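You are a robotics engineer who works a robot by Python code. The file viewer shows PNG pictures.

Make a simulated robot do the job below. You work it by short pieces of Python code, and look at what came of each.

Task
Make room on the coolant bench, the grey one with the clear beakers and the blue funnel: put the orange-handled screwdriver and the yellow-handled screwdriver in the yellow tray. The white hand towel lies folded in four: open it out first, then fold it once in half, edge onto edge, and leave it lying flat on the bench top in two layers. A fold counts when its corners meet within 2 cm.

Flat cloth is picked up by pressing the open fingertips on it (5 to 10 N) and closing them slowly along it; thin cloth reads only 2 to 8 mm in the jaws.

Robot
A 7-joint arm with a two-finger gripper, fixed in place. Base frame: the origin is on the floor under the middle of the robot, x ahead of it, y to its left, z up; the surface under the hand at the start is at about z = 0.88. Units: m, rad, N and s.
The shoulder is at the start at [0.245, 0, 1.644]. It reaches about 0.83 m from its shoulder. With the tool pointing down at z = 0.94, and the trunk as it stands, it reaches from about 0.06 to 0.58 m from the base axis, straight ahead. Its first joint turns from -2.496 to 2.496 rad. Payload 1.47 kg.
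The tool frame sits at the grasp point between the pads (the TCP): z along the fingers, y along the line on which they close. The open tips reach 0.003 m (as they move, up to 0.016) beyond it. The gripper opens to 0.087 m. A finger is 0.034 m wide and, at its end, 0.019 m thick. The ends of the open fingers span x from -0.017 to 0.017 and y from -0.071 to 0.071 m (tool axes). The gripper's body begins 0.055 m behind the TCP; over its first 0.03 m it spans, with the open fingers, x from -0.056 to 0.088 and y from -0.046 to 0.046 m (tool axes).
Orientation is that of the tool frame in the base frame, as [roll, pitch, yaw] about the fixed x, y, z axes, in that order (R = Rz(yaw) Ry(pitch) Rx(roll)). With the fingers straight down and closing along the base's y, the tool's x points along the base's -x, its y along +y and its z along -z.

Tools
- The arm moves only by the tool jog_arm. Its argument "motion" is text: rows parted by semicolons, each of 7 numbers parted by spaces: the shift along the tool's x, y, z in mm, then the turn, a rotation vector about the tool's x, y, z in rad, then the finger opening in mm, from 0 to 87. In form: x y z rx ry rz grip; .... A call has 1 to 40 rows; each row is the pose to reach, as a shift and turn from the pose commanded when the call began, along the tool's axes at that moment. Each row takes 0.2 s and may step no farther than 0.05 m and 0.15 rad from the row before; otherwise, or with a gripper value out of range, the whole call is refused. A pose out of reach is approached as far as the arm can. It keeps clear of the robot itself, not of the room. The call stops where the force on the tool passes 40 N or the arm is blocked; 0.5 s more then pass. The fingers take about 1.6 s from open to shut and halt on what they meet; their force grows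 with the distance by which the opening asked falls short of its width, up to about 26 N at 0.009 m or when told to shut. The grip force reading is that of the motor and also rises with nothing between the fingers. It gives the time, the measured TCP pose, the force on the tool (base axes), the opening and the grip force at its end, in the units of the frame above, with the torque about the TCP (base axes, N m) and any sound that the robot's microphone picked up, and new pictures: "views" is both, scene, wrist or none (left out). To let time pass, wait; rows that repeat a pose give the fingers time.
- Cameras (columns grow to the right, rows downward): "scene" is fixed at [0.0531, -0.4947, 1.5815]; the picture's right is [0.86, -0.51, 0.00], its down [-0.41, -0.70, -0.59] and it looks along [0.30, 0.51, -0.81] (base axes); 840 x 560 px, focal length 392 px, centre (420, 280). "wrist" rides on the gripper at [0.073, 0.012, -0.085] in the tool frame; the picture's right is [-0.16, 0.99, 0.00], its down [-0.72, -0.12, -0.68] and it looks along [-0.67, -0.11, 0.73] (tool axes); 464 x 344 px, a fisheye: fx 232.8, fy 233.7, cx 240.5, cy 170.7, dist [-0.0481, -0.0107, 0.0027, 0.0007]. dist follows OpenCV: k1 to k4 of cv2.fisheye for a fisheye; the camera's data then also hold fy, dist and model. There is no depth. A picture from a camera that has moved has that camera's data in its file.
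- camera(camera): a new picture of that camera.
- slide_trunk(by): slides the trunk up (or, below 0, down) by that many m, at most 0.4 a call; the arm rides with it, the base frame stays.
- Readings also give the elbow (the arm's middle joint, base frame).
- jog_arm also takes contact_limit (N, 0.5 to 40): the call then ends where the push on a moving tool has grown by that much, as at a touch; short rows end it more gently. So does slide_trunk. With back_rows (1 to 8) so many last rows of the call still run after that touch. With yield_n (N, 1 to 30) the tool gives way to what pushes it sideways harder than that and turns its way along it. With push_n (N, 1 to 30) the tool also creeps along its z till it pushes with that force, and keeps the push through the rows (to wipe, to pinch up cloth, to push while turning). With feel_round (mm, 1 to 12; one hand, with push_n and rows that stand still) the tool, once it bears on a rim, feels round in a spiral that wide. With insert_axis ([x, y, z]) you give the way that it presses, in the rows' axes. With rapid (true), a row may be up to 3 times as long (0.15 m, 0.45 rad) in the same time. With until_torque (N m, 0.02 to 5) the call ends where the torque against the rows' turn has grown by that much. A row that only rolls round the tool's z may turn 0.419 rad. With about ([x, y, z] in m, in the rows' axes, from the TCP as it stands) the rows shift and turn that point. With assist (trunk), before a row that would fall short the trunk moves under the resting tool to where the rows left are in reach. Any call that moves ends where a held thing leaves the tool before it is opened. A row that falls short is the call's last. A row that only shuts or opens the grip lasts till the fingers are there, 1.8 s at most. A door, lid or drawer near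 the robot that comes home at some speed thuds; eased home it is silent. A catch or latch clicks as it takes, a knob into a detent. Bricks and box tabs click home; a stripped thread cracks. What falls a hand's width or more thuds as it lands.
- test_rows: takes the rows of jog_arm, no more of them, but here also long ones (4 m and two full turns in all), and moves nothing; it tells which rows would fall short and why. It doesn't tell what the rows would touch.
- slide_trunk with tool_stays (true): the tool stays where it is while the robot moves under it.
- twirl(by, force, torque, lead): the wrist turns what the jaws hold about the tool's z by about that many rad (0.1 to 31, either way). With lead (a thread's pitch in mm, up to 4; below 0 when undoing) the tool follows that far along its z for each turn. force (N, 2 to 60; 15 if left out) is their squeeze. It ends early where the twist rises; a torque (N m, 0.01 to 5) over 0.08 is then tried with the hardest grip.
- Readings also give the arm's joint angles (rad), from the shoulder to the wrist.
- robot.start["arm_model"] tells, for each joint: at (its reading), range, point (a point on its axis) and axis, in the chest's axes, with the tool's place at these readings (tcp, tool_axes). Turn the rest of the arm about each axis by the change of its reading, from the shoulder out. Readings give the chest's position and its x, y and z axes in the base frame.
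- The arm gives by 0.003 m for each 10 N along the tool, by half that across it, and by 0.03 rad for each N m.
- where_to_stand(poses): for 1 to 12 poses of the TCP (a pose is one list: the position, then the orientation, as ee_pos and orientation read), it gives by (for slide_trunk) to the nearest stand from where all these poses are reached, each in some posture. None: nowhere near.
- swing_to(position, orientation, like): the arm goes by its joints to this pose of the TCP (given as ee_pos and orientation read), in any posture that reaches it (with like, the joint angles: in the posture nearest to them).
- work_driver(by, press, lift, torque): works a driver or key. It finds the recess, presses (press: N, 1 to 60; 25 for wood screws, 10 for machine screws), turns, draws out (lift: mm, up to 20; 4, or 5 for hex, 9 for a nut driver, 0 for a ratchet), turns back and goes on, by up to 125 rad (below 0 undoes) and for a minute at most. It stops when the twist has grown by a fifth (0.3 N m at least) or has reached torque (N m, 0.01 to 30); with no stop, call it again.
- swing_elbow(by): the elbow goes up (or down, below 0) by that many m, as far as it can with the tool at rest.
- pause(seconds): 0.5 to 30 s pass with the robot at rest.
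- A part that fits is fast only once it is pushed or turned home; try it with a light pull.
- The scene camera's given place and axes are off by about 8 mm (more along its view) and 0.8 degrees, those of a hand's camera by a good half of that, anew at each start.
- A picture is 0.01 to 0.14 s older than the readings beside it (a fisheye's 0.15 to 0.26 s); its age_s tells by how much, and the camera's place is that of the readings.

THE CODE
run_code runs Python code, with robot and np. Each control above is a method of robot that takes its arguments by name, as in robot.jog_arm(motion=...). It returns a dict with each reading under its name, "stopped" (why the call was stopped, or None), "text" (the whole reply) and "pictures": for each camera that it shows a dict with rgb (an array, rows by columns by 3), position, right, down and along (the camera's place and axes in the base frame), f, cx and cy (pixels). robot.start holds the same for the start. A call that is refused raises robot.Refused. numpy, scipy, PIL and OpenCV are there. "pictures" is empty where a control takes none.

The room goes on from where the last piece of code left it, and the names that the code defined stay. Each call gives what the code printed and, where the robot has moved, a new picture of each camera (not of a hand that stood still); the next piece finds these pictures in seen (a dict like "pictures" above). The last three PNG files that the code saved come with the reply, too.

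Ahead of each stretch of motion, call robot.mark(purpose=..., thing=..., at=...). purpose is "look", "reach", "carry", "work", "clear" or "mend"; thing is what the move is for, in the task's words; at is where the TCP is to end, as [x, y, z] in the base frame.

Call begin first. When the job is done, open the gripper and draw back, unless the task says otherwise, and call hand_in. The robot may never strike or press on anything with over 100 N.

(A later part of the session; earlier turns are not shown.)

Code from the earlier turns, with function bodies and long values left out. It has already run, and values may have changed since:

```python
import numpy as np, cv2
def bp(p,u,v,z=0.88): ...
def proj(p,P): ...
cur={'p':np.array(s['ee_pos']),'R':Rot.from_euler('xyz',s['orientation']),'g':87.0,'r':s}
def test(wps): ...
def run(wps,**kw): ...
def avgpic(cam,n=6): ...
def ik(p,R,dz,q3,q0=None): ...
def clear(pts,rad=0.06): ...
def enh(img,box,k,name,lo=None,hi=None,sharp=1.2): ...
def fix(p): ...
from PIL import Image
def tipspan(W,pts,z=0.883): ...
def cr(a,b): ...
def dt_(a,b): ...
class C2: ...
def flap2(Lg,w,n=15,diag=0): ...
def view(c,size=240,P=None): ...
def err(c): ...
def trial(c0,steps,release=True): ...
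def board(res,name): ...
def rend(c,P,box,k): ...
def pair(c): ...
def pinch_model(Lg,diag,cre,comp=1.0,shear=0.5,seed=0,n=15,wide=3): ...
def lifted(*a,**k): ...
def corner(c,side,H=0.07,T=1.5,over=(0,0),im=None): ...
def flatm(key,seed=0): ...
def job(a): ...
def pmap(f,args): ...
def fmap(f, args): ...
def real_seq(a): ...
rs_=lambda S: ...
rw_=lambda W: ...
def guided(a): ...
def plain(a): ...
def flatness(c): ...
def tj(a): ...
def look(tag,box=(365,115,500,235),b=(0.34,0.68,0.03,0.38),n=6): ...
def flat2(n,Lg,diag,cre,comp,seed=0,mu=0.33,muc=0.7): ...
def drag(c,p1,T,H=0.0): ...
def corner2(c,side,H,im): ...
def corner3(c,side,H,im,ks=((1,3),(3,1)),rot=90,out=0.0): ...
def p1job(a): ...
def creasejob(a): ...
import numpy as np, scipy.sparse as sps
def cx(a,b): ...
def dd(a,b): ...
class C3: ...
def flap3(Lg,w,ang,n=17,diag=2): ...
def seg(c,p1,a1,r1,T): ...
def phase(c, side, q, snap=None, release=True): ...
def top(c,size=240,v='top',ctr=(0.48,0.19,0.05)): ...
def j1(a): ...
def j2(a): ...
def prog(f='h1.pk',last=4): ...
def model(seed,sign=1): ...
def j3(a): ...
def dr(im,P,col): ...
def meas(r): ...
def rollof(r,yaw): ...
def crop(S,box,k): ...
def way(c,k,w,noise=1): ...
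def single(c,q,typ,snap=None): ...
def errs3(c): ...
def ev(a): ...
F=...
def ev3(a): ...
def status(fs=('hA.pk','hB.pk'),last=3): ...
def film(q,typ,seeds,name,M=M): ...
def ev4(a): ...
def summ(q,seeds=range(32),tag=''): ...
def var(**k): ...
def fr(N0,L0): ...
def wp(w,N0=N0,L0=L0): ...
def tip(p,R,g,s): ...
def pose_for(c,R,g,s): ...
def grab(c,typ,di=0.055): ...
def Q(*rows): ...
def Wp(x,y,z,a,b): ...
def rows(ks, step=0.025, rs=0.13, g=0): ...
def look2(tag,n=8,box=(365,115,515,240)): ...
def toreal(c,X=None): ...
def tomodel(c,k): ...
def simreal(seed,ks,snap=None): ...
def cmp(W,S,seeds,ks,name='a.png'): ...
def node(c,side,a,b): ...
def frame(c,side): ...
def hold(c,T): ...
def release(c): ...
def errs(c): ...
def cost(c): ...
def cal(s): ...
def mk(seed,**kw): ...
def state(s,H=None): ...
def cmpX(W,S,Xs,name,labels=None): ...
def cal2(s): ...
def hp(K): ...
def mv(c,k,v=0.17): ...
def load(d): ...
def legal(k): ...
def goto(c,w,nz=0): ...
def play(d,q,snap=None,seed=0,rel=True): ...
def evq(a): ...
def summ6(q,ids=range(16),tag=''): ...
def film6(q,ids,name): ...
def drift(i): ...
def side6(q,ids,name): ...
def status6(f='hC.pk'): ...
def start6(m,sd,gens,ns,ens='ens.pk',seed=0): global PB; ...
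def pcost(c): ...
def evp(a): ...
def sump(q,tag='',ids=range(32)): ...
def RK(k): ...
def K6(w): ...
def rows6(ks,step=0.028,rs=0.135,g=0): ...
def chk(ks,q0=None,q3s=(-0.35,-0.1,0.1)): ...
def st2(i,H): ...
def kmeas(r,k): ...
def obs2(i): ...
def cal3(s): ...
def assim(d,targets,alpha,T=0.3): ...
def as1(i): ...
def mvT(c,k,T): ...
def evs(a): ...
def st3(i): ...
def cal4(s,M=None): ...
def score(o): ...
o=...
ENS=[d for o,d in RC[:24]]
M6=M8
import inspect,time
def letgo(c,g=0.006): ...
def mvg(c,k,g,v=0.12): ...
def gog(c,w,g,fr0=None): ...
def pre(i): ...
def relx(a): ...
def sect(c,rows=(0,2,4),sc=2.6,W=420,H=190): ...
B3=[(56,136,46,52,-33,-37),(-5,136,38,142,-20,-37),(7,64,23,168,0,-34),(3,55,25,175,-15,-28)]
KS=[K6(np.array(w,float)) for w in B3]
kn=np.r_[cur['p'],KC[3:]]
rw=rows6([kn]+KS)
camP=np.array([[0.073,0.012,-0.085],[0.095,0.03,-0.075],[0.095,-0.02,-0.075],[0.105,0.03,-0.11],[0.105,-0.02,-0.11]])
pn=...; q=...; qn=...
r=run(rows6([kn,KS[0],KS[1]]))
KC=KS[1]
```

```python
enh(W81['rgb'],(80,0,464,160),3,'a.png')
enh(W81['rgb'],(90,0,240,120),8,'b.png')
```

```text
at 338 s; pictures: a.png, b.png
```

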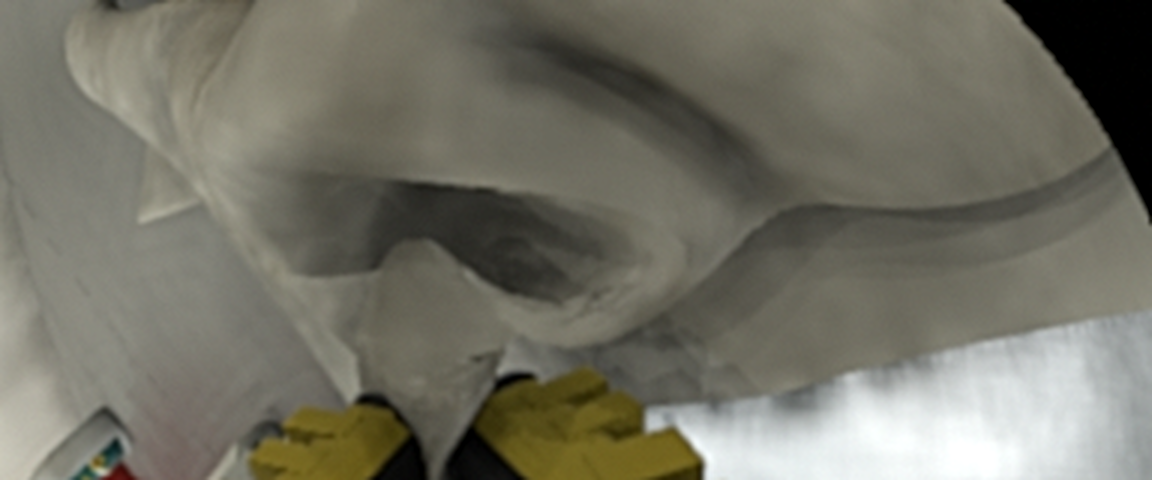

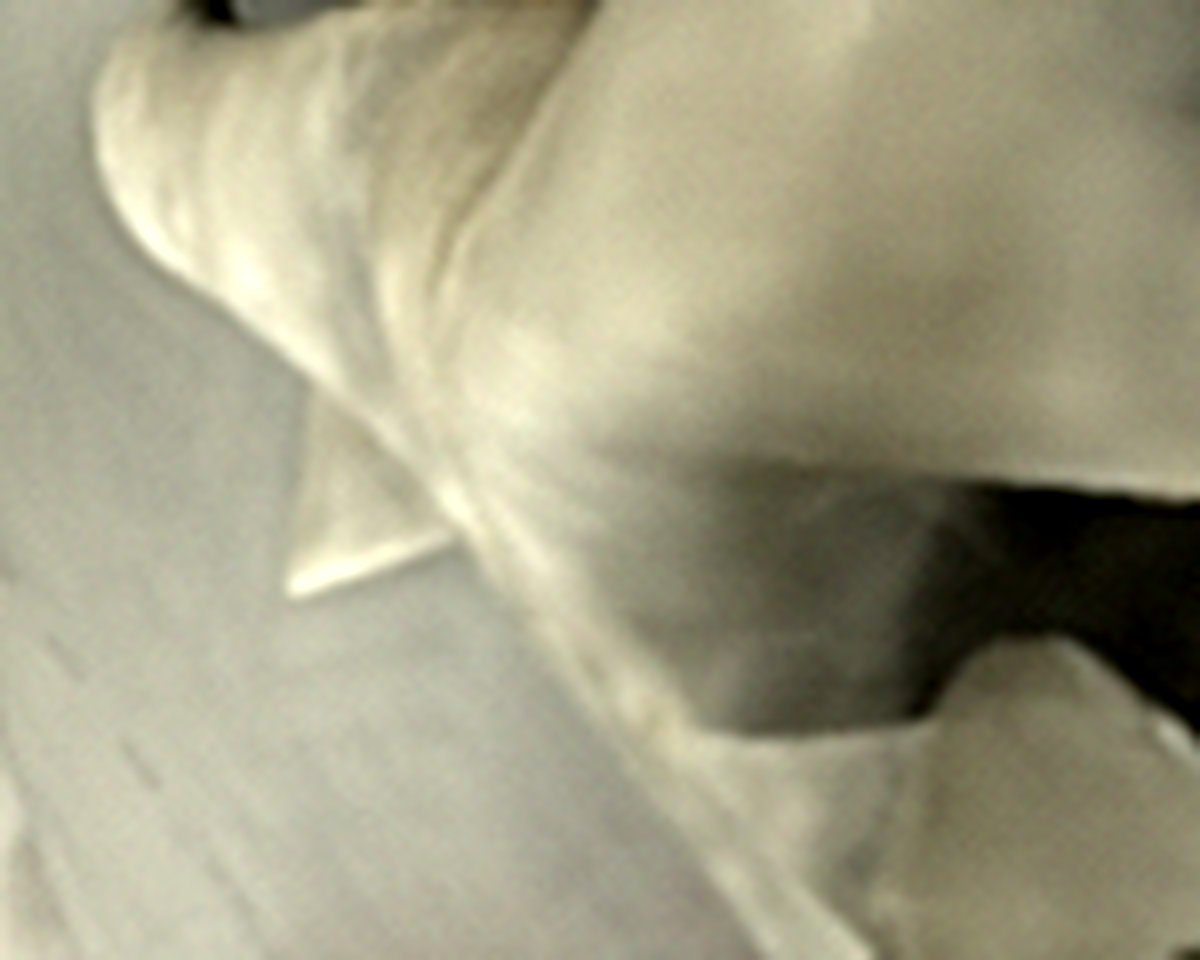

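```python
K81=np.r_[0.419,0.212,0.9185,KS[1][3:]]
def adv(i):
    c=M6['load'](ENS[i]);mvT(c,KS[0],0.7);mvT(c,K81,2.3);M6['hold'](c,0.3);return c.__dict__
ENS5=ENS
E81=fmap(adv,list(range(24)))
for j in range(3): cmpX(W81,S81,[(E81[i]['X'].T,E81[i]['T']) for i in range(4*j,4*j+4)],'abc'[j]+'.png',labels=list(range(4*j,4*j+4)))
print([ (i,d['X'][:,-1].round(3)) for i,d in enumerate(E81)])
```

```text
[(0, array([ 0.546,  0.337, -0.   ])), (1, array([0.521, 0.356, 0.   ])), (2, array([0.531, 0.348, 0.   ])), (3, array([0.539, 0.34 , 0.   ])), (4, array([0.544, 0.336, 0.   ])), (5, array([0.541, 0.337, 0.   ])), (6, array([0.54 , 0.339, 0.   ])), (7, array([ 0.554,  0.317, -0.   ])), (8, array([0.541, 0.336, 0.   ])), (9, array([0.537, 0.342, 0.   ])), (10, array([0.538, 0.341, 0.   ])), (11, array([0.536, 0.342, 0.   ])), (12, array([0.555, 0.317, 0.   ])), (13, array([0.545, 0.335, 0.   ])), (14, array([0.55 , 0.324, 0.   ])), (15, array([0.551, 0.324, 0.   ])), (16, array([0.531, 0.348, 0.   ])), (17, array([0.534, 0.343, 0.   ])), (18, array([0.565, 0.301, 0.   ])), (19, array([0.573, 0.226, 0.   ])), (20, array([0.521, 0.322, 0.037])), (21, array([0.587, 0.222, 0.   ])), (22, array([0.556, 0.313, 0.   ])), (23, array([0.579, 0.22 , 0.   ]))]
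at 338 s; pictures: a.png, b.png, c.png
```

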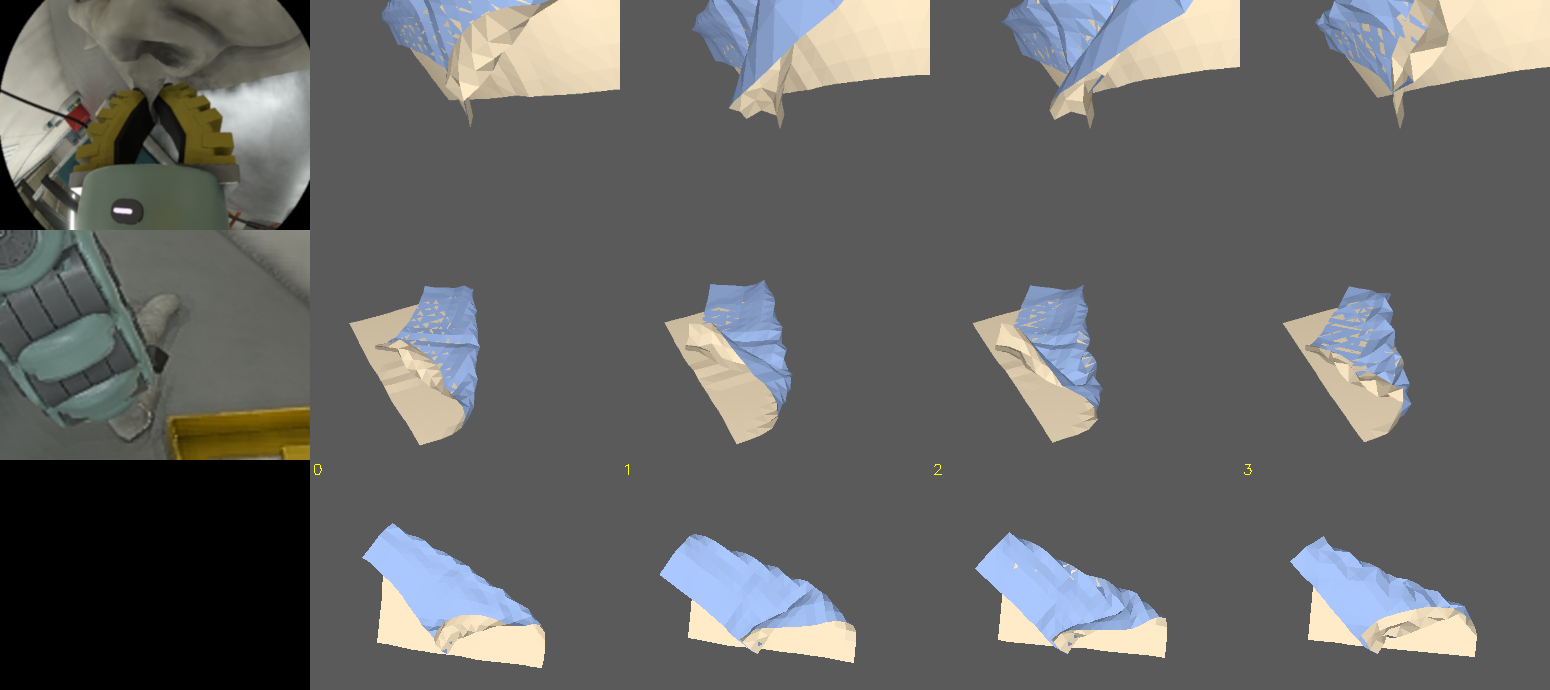

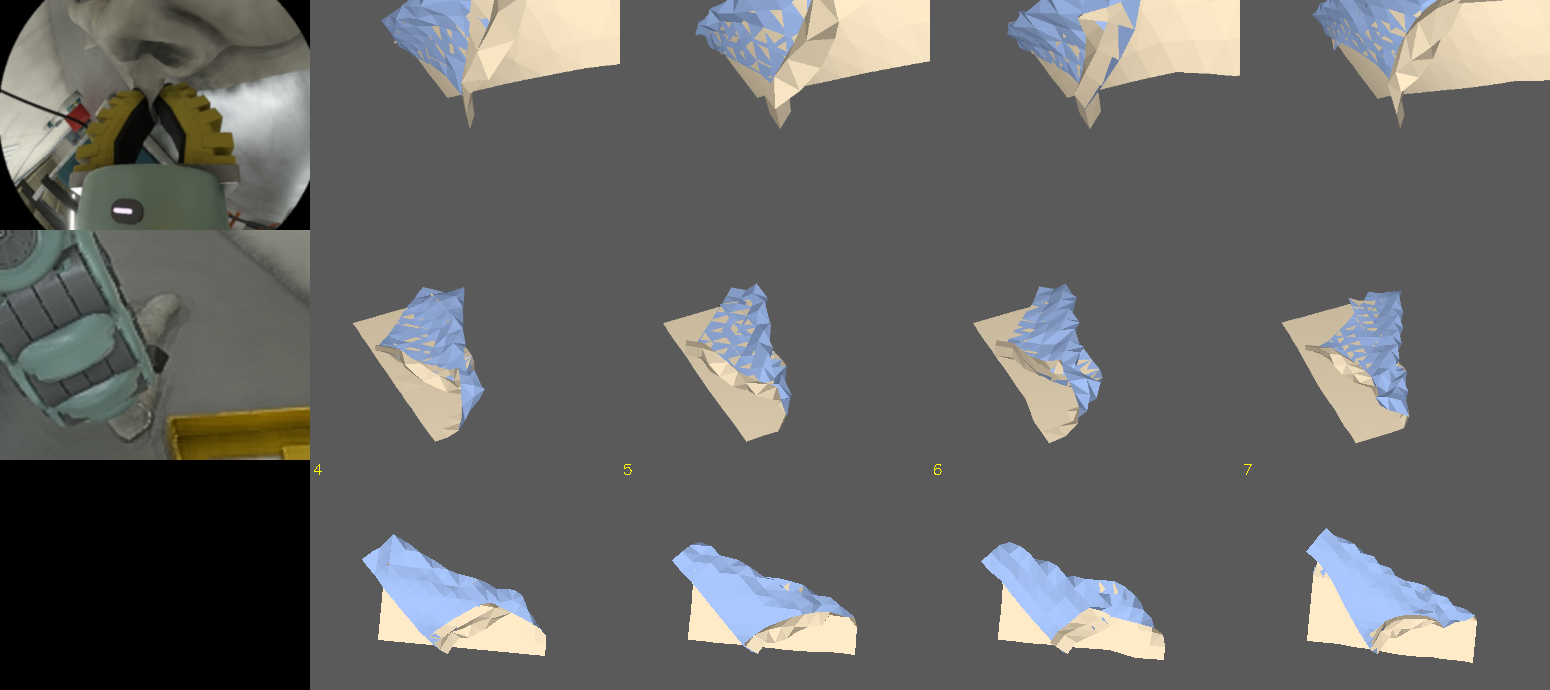

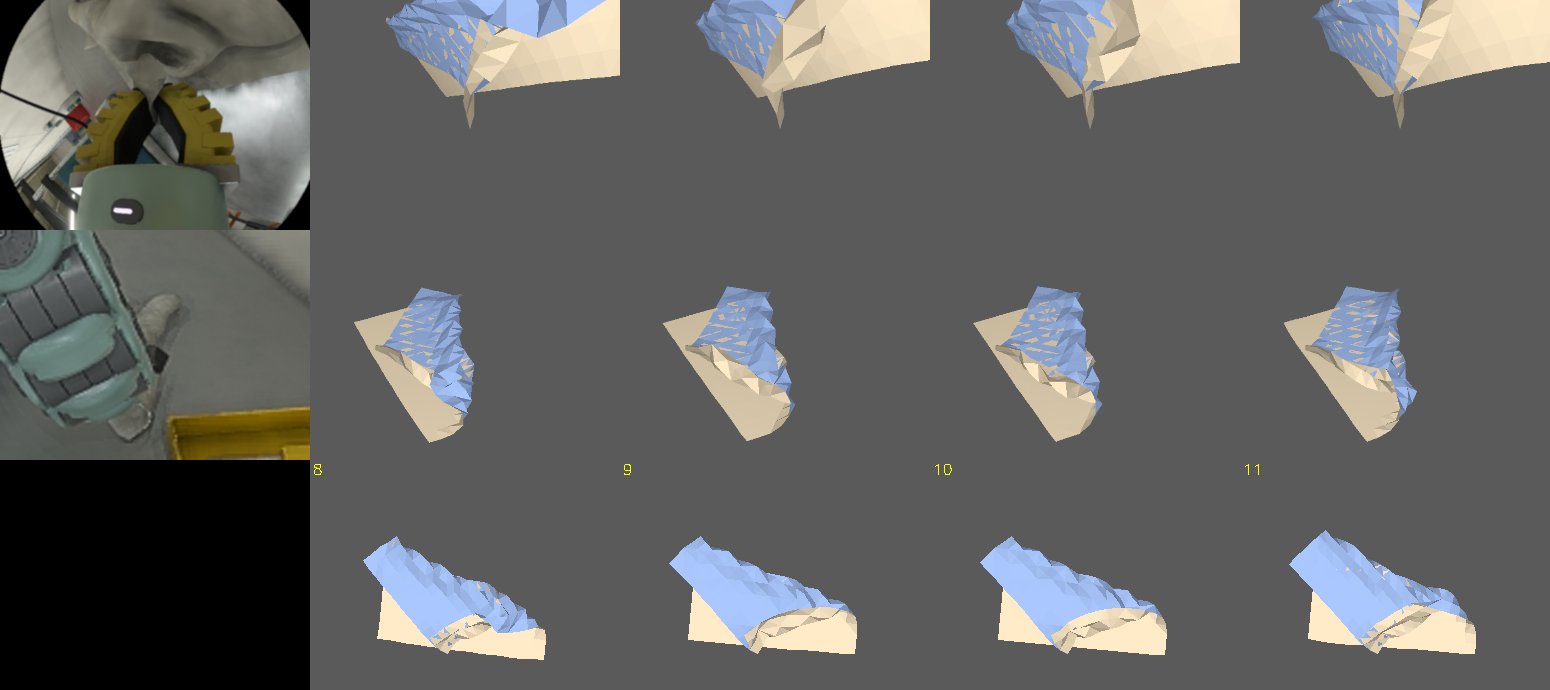

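```python
cmpX(W81,S81,[(E81[i]['X'].T,E81[i]['T']) for i in (18,19,21,23)],'a.png',labels=(18,19,21,23))
Wf=fix(W81)
for uv in [(126,74),(102,14),(105,4),(112,36),(130,48),(148,66),(175,91)]:
    print(uv,[bp(Wf,*uv,z=z)[:2].round(3) for z in (0.883,0.895,0.905,0.915)])
for uv in [(365+660/8,115+322/8),(365+695/8,115+360/8),(365+600/8,115+335/8),(365+550/8,115+385/8),(365+640/8,115+450/8)]:
    print(uv,[bp(S81,*uv,z=z)[:2].round(3) for z in (0.883,0.895,0.905,0.915)])
S=avgpic('scene',24);enh(S['rgb'],(415,140,465,195),18,'b.png',lo=70,hi=200)
S81=S
for P in [(0.531,0.315,0.9),(0.552,0.365,0.883),(0.524,0.3,0.905)]: print((proj(S,np.array(P)-[0.003,0.006,0])-[415,140])*18)
```

```text
(126, 74) [array([0.553, 0.367]), array([0.537, 0.329]), array([0.524, 0.297]), array([0.51 , 0.265])]
(102, 14) [array([0.617, 0.31 ]), array([0.591, 0.28 ]), array([0.57 , 0.256]), array([0.548, 0.231])]
(105, 4) [array([0.611, 0.288]), array([0.586, 0.262]), array([0.565, 0.24 ]), array([0.544, 0.218])]
(112, 36) [array([0.59 , 0.326]), array([0.568, 0.294]), array([0.55 , 0.267]), array([0.532, 0.241])]
(130, 48) [array([0.551, 0.307]), array([0.535, 0.278]), array([0.522, 0.254]), array([0.509, 0.229])]
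(148, 66) [array([0.52 , 0.301]), array([0.509, 0.272]), array([0.499, 0.249]), array([0.49 , 0.225])]
(175, 91) [array([0.482, 0.29 ]), array([0.477, 0.263]), array([0.472, 0.241]), array([0.467, 0.219])]
(447.5, 155.25) [array([0.602, 0.283]), array([0.592, 0.27 ]), array([0.585, 0.259]), array([0.577, 0.247])]
(451.875, 160.0) [array([0.601, 0.259]), array([0.591, 0.246]), array([0.583, 0.235]), array([0.576, 0.224])]
(440.0, 156.875) [array([0.579, 0.288]), array([0.57 , 0.274]), array([0.563, 0.263]), array([0.555, 0.252])]
(433.75, 163.125) [array([0.549, 0.273]), array([0.541, 0.26 ]), array([0.534, 0.249]), array([0.527, 0.238])]
(445.0, 171.25) [array([0.557, 0.227]), array([0.549, 0.215]), array([0.542, 0.204]), array([0.534, 0.194])]
[102.64064453 242.22704007]
[ 57.46564926 125.83852024]
[113.00748767 281.02385041]
at 338 s; pictures: a.png, b.png
```

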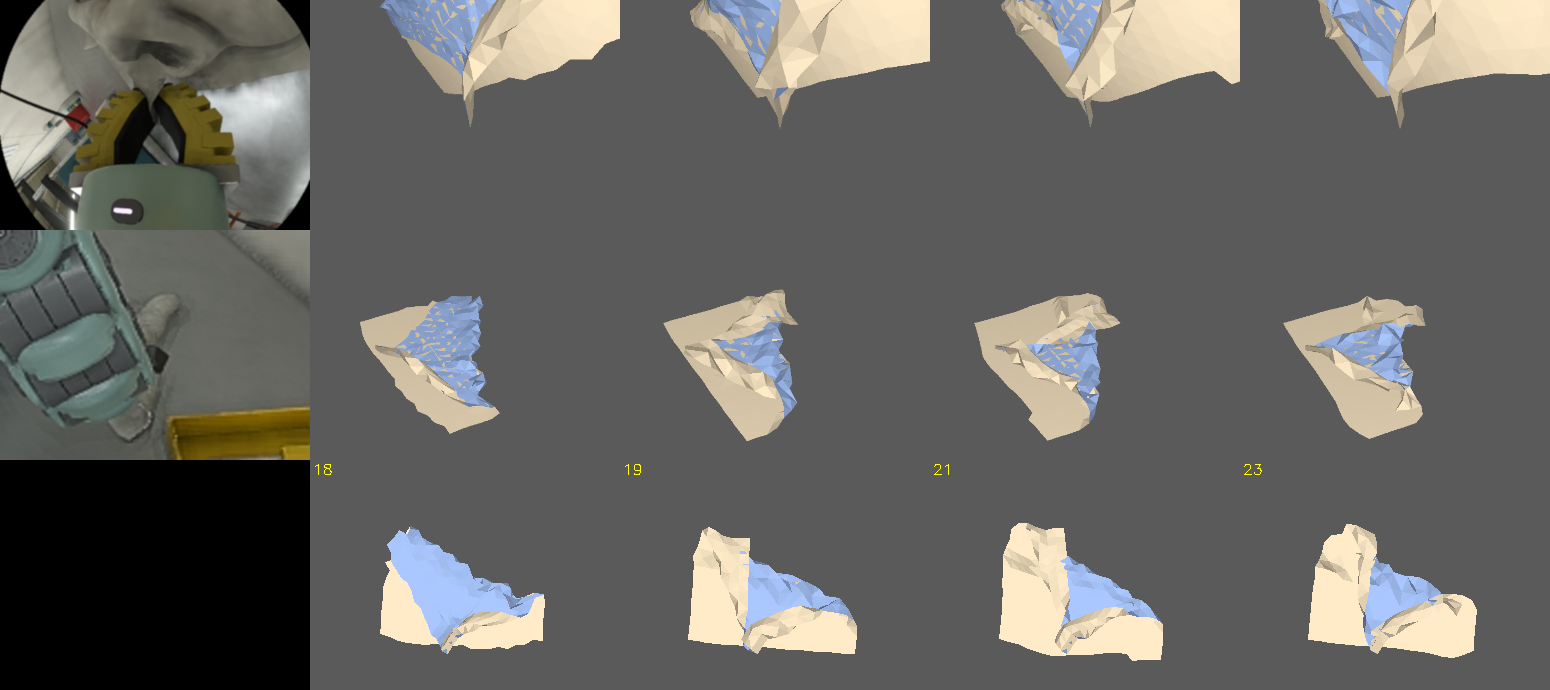

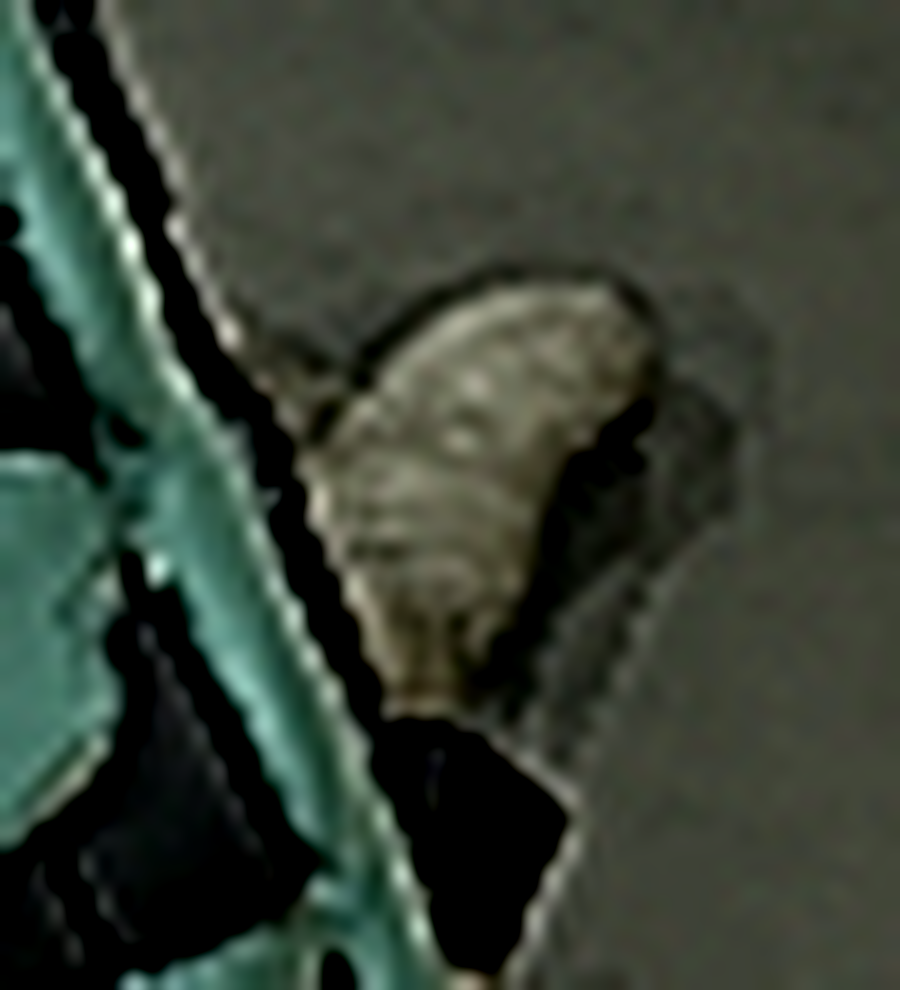

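```python
W=avgpic('wrist',32);W81=W
g=W['rgb'].astype(np.float32).mean(2)
def hpv(g,box,k,s1,s2,gain):
    u0,v0,u1,v1=box;h=cv2.GaussianBlur(g,(0,0),s1)-cv2.GaussianBlur(g,(0,0),s2)
    o=cv2.resize(h[v0:v1,u0:u1],None,fx=k,fy=k,interpolation=cv2.INTER_CUBIC)*gain+cv2.resize(g[v0:v1,u0:u1],None,fx=k,fy=k,interpolation=cv2.INTER_CUBIC)*0.9+20
    return np.clip(o,0,255).astype(np.uint8)
Image.fromarray(hpv(g,(90,0,260,140),7,0.5,3,12)).save('a.png')
Image.fromarray(hpv(g,(180,0,464,150),5,0.5,3,12)).save('b.png')
```

```text
at 338 s; pictures: a.png, b.png
```

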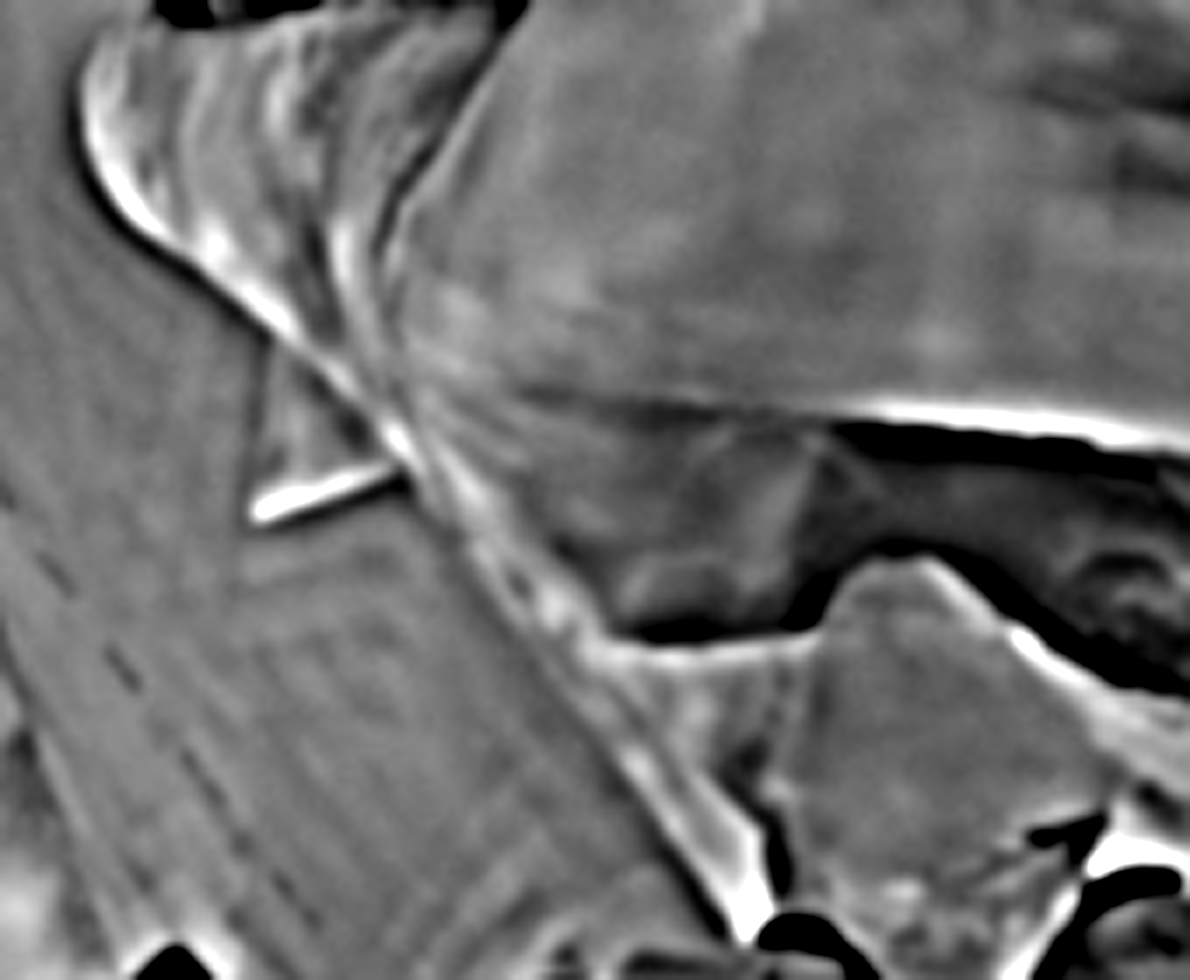

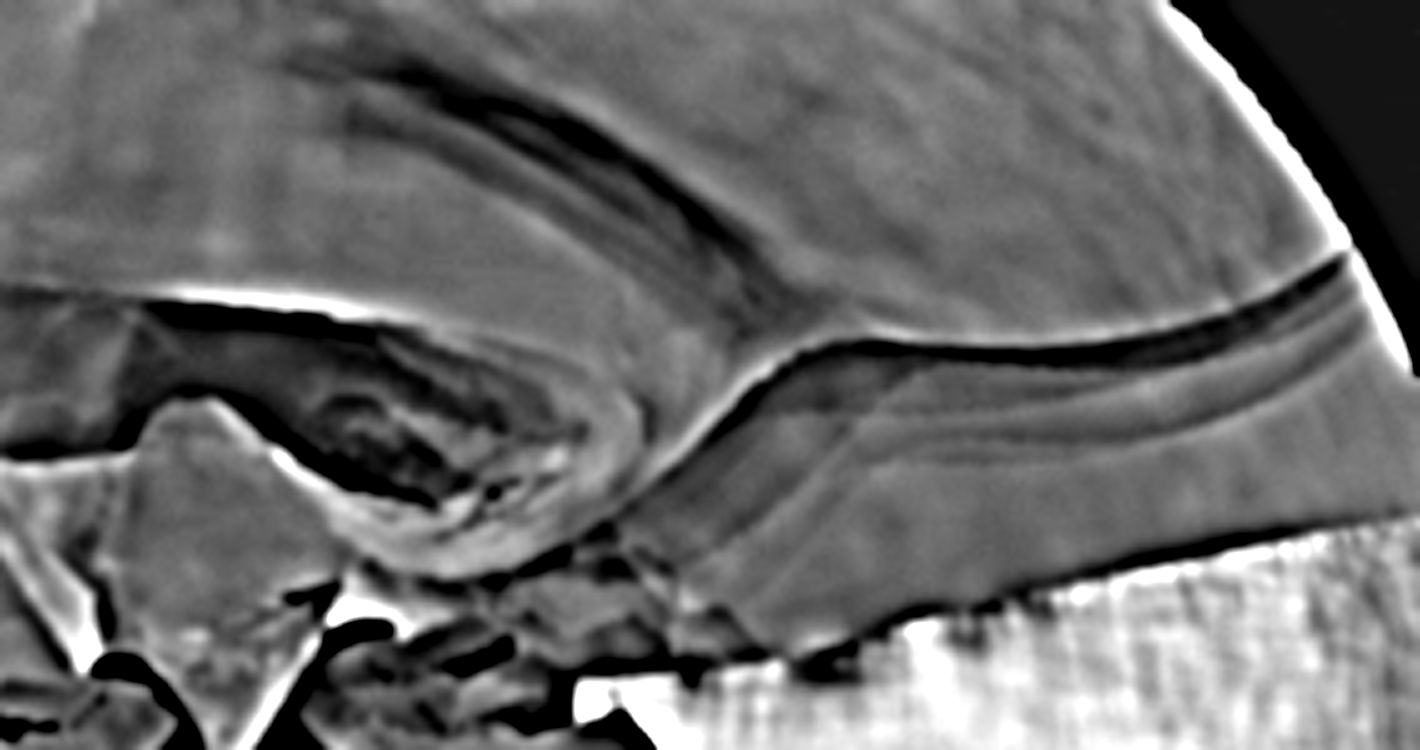

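```python
def feat(d):
    X=d['X'].T;uv=d['uv'];n=d['n']
    r=np.linalg.norm(X[:,:2]-[0.42,0.212],axis=1);far=uv[:,0]>0.15;i=np.argmax(np.where(far,r,0))
    rid=X[(n//2)*n+n-1]; ed=X[np.arange(n)*n];ed=ed[ed[:,1]<0.115]
    return np.r_[X[i],X[far,1].max(),rid,ed[:,0].max(),X[-1]]
def mis(f): return np.linalg.norm(f[:3]-[0.590,0.262,0.012])*1000+max(f[3]-0.29,0)*1000+0.6*np.linalg.norm(f[4:7]-[0.532,0.305,0.018])*1000+0.3*abs(f[7]-0.457)*1000
def adv2(s):
    rs=np.random.RandomState(1000+s);i=s%24;c=M6['load'](ENS5[i]);kbs=np.exp(rs.uniform(np.log(0.7),np.log(3)));Lg=c.par['Lg']*kbs**(1/3)
    if Lg>0.0195: kbs=(0.0195/c.par['Lg'])**3;Lg=0.0195
    c.kb=c.kb*kbs;c.bd=0.004 if Lg<0.013 else 0.002;c.mu=rs.uniform(0.15,0.4);c.muc=rs.uniform(0.3,0.9);c.par=dict(c.par,Lg=Lg,mu=c.mu,muc=c.muc,src=i)
    mvT(c,KS[0],0.6);mvT(c,K81,1.5);M6['hold'](c,0.2);return c.__dict__
t=time.time();P81=fmap(adv2,list(range(144)));print(time.time()-t)
P81=[d for d in P81 if np.isfinite(d['X']).all()]
F=np.array([feat(d) for d in P81]);Ms=np.array([mis(f) for f in F]);o=np.argsort(Ms)
for j in o[:24]: p=P81[j]['par'];print(j,round(Ms[j]),(F[j]*1000).round().astype(int),p['src'],p['n'],round(p['Lg'],4),round(p['mu'],2),round(p['muc'],2),round(p['shear'],3))
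for j in range(3): cmpX(W81,S81,[(P81[i]['X'].T,P81[i]['T']) for i in o[4*j:4*j+4]],'abc'[j]+'.png',labels=list(o[4*j:4*j+4]))
```

```text
173.16278862953186
Traceback (most recent call last):
  File "code274", line 14, in <module>
    F=np.array([feat(d) for d in P81]);Ms=np.array([mis(f) for f in F]);o=np.argsort(Ms)
                ~~~~^^^
  File "code274", line 5, in feat
    return np.r_[X[i],X[far,1].max(),rid,ed[:,0].max(),X[-1]]
                                         ~~~~~~~~~~~^^
ValueError: zero-size array to reduction operation maximum which has no identity
at 338 s; pictures: none, as the robot has not moved
```

```python
P81=[d for d in P81 if np.abs(d['X']).max()<1 and d['X'][1,0]<0.11];print(len(P81))
F=np.array([feat(d) for d in P81]);Ms=np.array([mis(f) for f in F]);o=np.argsort(Ms)
for j in o[:24]: p=P81[j]['par'];print(j,round(Ms[j]),(F[j]*1000).round().astype(int),p['src'],p['n'],round(p['Lg'],4),round(p['mu'],2),round(p['muc'],2),round(p['shear'],3))
for j in range(3): cmpX(W81,S81,[(P81[i]['X'].T,P81[i]['T']) for i in o[4*j:4*j+4]],'abc'[j]+'.png',labels=list(o[4*j:4*j+4]))
```

```text
136
135 21 [591 262   0 283 535 303  10 467 583 219   0] 23 17 0.0098 0.16 0.61 0.003
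112 23 [593 260   0 281 541 299  10 465 580 218   0] 23 17 0.0102 0.26 0.37 0.003
44 26 [592 269  20 282 547 298   4 465 571 236   1] 23 17 0.014 0.38 0.8 0.003
34 34 [579 286   5 291 527 302  14 461 567 234   0] 11 17 0.0102 0.34 0.6 0.021
90 35 [593 278   0 285 544 303  10 476 583 221   0] 23 17 0.0118 0.24 0.58 0.003
131 36 [598 247   4 275 542 294   4 474 583 268   1] 18 19 0.0106 0.15 0.82 0.001
18 37 [600 251   8 276 542 291   5 486 582 267   2] 18 19 0.0101 0.39 0.75 0.001
68 39 [594 282   0 291 543 303  10 477 581 226   0] 23 17 0.0117 0.4 0.73 0.003
63 39 [590 243   0 278 541 284   4 454 573 263   4] 18 19 0.0116 0.29 0.5 0.001
2 39 [587 284   4 292 547 302   4 463 563 243  10] 2 17 0.0142 0.27 0.55 0.014
79 39 [588 282   4 292 548 300   1 462 555 249  18] 11 17 0.0111 0.37 0.53 0.021
64 40 [589 281   7 292 548 306   3 474 575 221   0] 19 19 0.0104 0.4 0.34 0.006
132 42 [589 284   9 292 547 306   3 472 578 223   0] 19 19 0.011 0.28 0.61 0.006
124 43 [585 282   1 293 545 301   1 469 564 241  11] 11 17 0.0118 0.17 0.77 0.021
102 44 [580 286   0 296 541 299  13 462 569 240   0] 11 17 0.0122 0.36 0.86 0.021
41 44 [587 289   3 289 546 305   5 469 570 224   0] 20 17 0.0155 0.25 0.71 0.008
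134 47 [589 289   1 295 540 308   1 463 585 226   0] 21 19 0.01 0.15 0.66 0.002
40 51 [585 292   0 292 548 306   3 469 579 215   0] 19 19 0.013 0.39 0.32 0.006
111 51 [591 286   0 297 549 315   0 460 586 221   0] 21 19 0.01 0.38 0.73 0.002
66 52 [591 287   0 298 549 316   0 459 587 222   0] 21 19 0.0102 0.3 0.33 0.002
21 52 [591 287   0 298 550 308   2 448 579 222   0] 21 19 0.0125 0.37 0.73 0.002
88 53 [589 288   0 298 548 318   0 456 587 223   0] 21 19 0.0111 0.37 0.45 0.002
58 54 [595 287  11 296 535 296   1 419 562 276  32] 13 19 0.0132 0.15 0.57 0.003
86 54 [585 294   0 294 547 306   3 469 570 225   0] 19 19 0.0117 0.27 0.35 0.006
at 338 s; pictures: a.png, b.png, c.png
```

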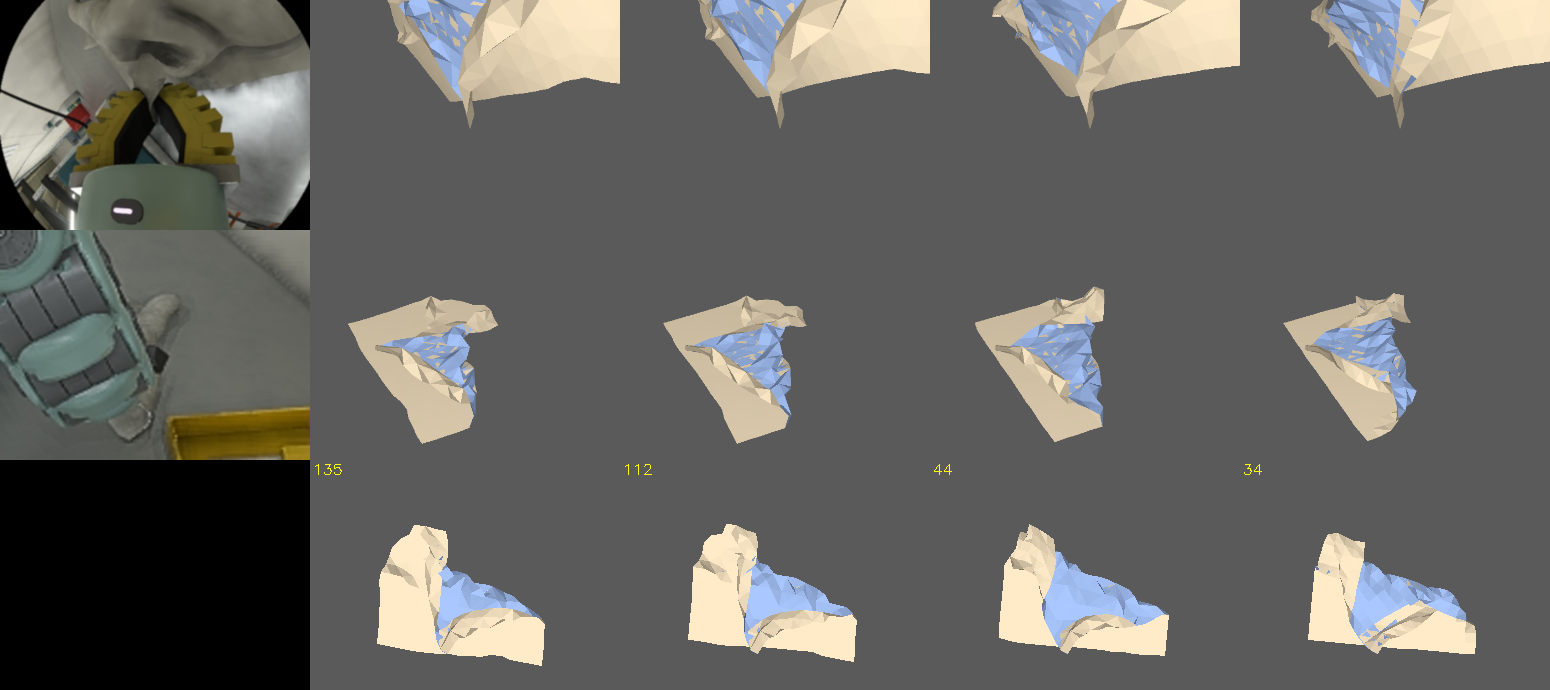

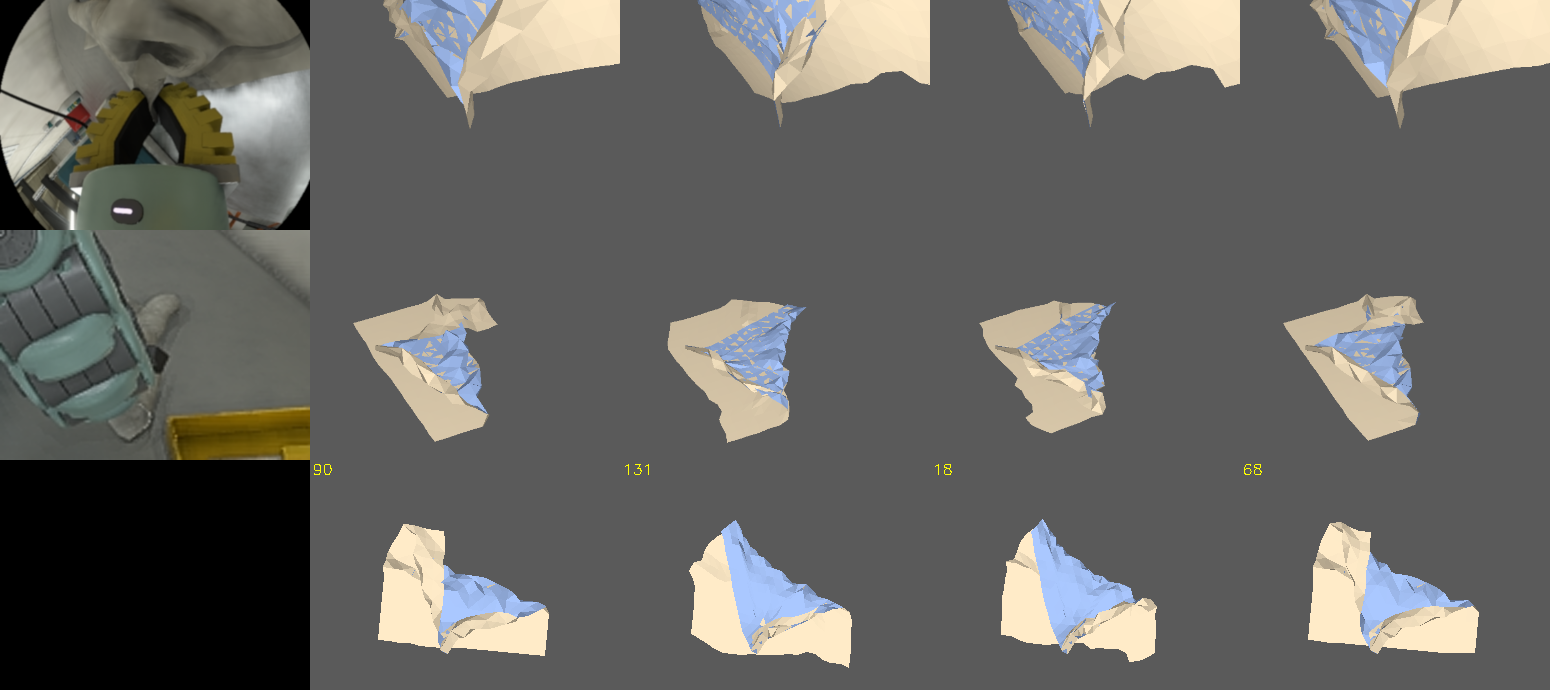

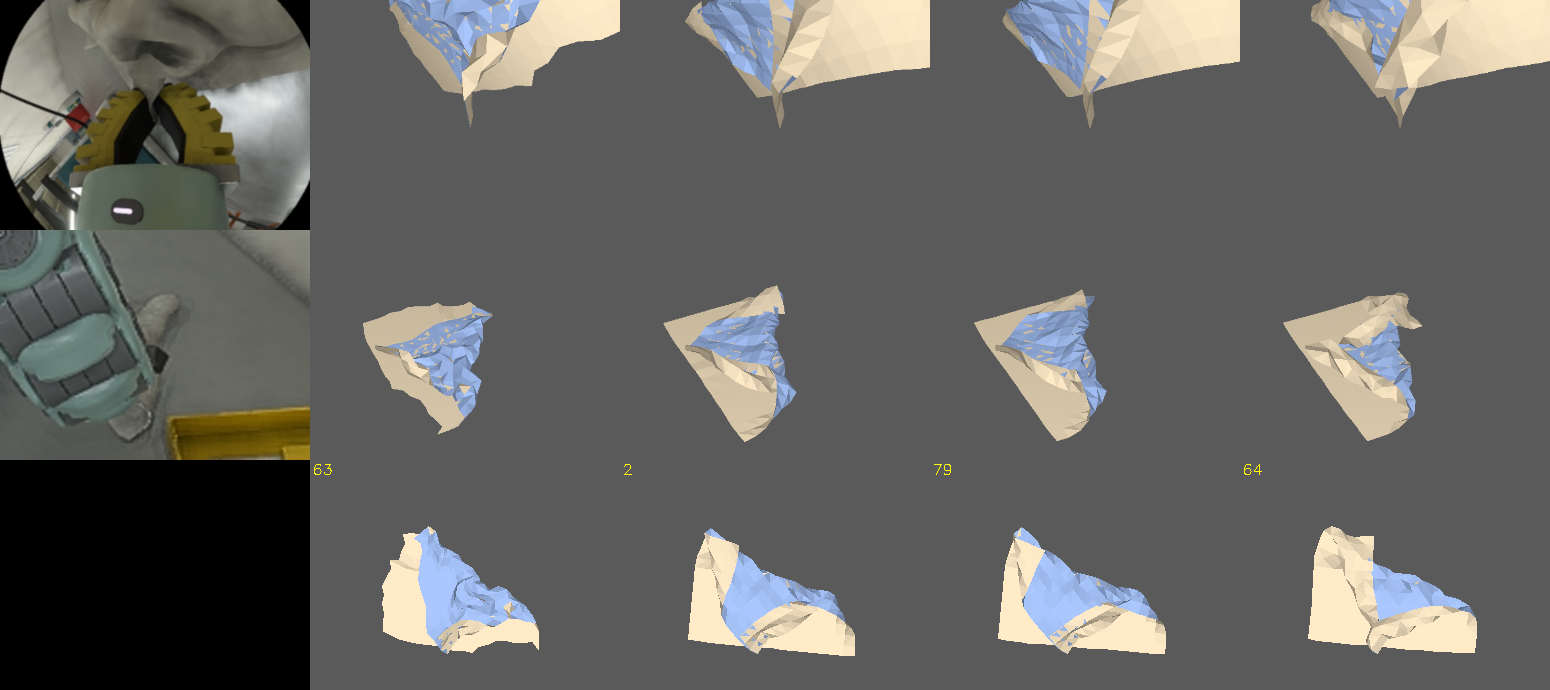

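```python
def tg(d):
    n=d['n'];h=d['h'];I=lambda a,b:(n-1-a)*n+(n-1-b) # a: steps from T along left edge, b: along far edge
    k=int(round(0.04/h));f=k*h/0.04;T=np.array([0.589,0.257,0.005])
    return [(I(0,0),T),(I(k,0),T+f*(np.array([0.556,0.237,0.006])-T)),(I(0,k),T+f*(np.array([0.553,0.267,0.022])-T)),((n//2)*n+n-1,np.array([0.533,0.303,0.016]))]
def as81(a):
    d,al=a;c,e=assim(d,tg(d),al,0.4);return c.__dict__,e
srcs=[E81[i] for i in (0,2,4,5,7,8,11,12,13,14,15,17,18,22)]+[P81[i] for i in (131,18,63,79,2,34)]
A81=fmap(as81,[(d,al) for d in srcs for al in (0,0.4)])
for j,(d,e) in enumerate(A81): print(j,e.round(),d['n'],round(d['par']['Lg'],4),round(d['par']['shear'],3),(d['X'][:,-1]*1000).round())
oo=np.argsort([e.sum()+e[0] for d,e in A81])
for j in range(2): cmpX(W81,S81,[(A81[i][0]['X'].T,A81[i][0]['T']) for i in oo[4*j:4*j+4]],'abc'[j]+'.png',labels=list(oo[4*j:4*j+4]))
```

```text
0 [42. 41. 41. 16.] 19 0.0147 0.005 [567. 293.   2.]
1 [29. 29. 33. 13.] 19 0.0147 0.005 [575. 281.   0.]
2 [39. 15. 37. 15.] 17 0.015 0.014 [566. 288.   0.]
3 [31.  7. 32. 15.] 17 0.015 0.014 [568. 280.   1.]
4 [51. 57. 45. 19.] 17 0.0123 0.026 [561. 299.  14.]
5 [39. 26. 30. 13.] 17 0.0123 0.026 [567. 289.  12.]
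6 [83. 65. 55. 19.] 13 0.0102 0.01 [547. 328.  -0.]
7 [80. 64. 53. 19.] 13 0.0102 0.01 [550. 326.   0.]
8 [54. 49. 31.  4.] 17 0.0131 0.004 [557. 301.  -0.]
9 [59. 49. 31.  7.] 17 0.0131 0.004 [559. 307.   0.]
10 [54. 21. 37.  8.] 17 0.0095 0.024 [540. 279.   0.]
11 [51.  8. 29.  6.] 17 0.0095 0.024 [542. 275.   0.]
12 [30. 18. 27. 18.] 17 0.0115 0.021 [567. 270.  21.]
13 [24. 13. 21. 19.] 17 0.0115 0.021 [571. 265.  18.]
14 [41. 17. 24.  8.] 13 0.0114 0.013 [557. 283.   2.]
15 [27. 10. 19.  9.] 13 0.0114 0.013 [568. 273.   0.]
16 [27.  8. 34. 18.] 19 0.0121 0.003 [570. 277.   5.]
17 [24.  9. 31. 14.] 19 0.0121 0.003 [570. 272.   5.]
18 [52. 35. 27. 16.] 13 0.0136 0.002 [563. 301.   5.]
19 [50. 35. 29. 14.] 13 0.0136 0.002 [565. 300.   0.]
20 [44. 49. 39. 18.] 13 0.0123 0.003 [555. 284.   2.]
21 [48. 45. 33. 18.] 13 0.0123 0.003 [566. 299.   0.]
22 [57. 46. 51. 11.] 17 0.0131 0.013 [559. 306.   0.]
23 [37. 22. 31. 10.] 17 0.0131 0.013 [567. 286.   0.]
24 [25. 12. 26. 11.] 19 0.011 0.001 [573. 275.   0.]
25 [22. 11. 24. 10.] 19 0.011 0.001 [573. 270.   0.]
26 [49. 52. 29.  3.] 17 0.0119 0.002 [563. 299.   0.]
27 [48. 47. 31.  3.] 17 0.0119 0.002 [564. 298.   0.]
28 [20. 31. 24. 10.] 19 0.0106 0.001 [579. 274.   0.]
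29 [25. 32. 24.  9.] 19 0.0106 0.001 [577. 279.  -0.]
30 [20. 29. 24. 11.] 19 0.0101 0.001 [577. 272.   0.]
31 [20. 26. 23.  9.] 19 0.0101 0.001 [576. 271.   0.]
32 [23. 22. 25. 14.] 19 0.0116 0.001 [577. 275.  -0.]
33 [24. 16. 24. 12.] 19 0.0116 0.001 [576. 276.   0.]
34 [20.  8. 21. 14.] 17 0.0111 0.021 [574. 251.  16.]
35 [14.  8. 22. 16.] 17 0.0111 0.021 [576. 255.  11.]
36 [33. 25. 28. 19.] 17 0.0142 0.014 [565. 269.  24.]
37 [20. 15. 27. 15.] 17 0.0142 0.014 [572. 259.  16.]
38 [33. 23. 14. 12.] 17 0.0102 0.021 [561. 273.   0.]
39 [31. 22. 14. 11.] 17 0.0102 0.021 [562. 271.   0.]
at 338 s; pictures: a.png, b.png
```

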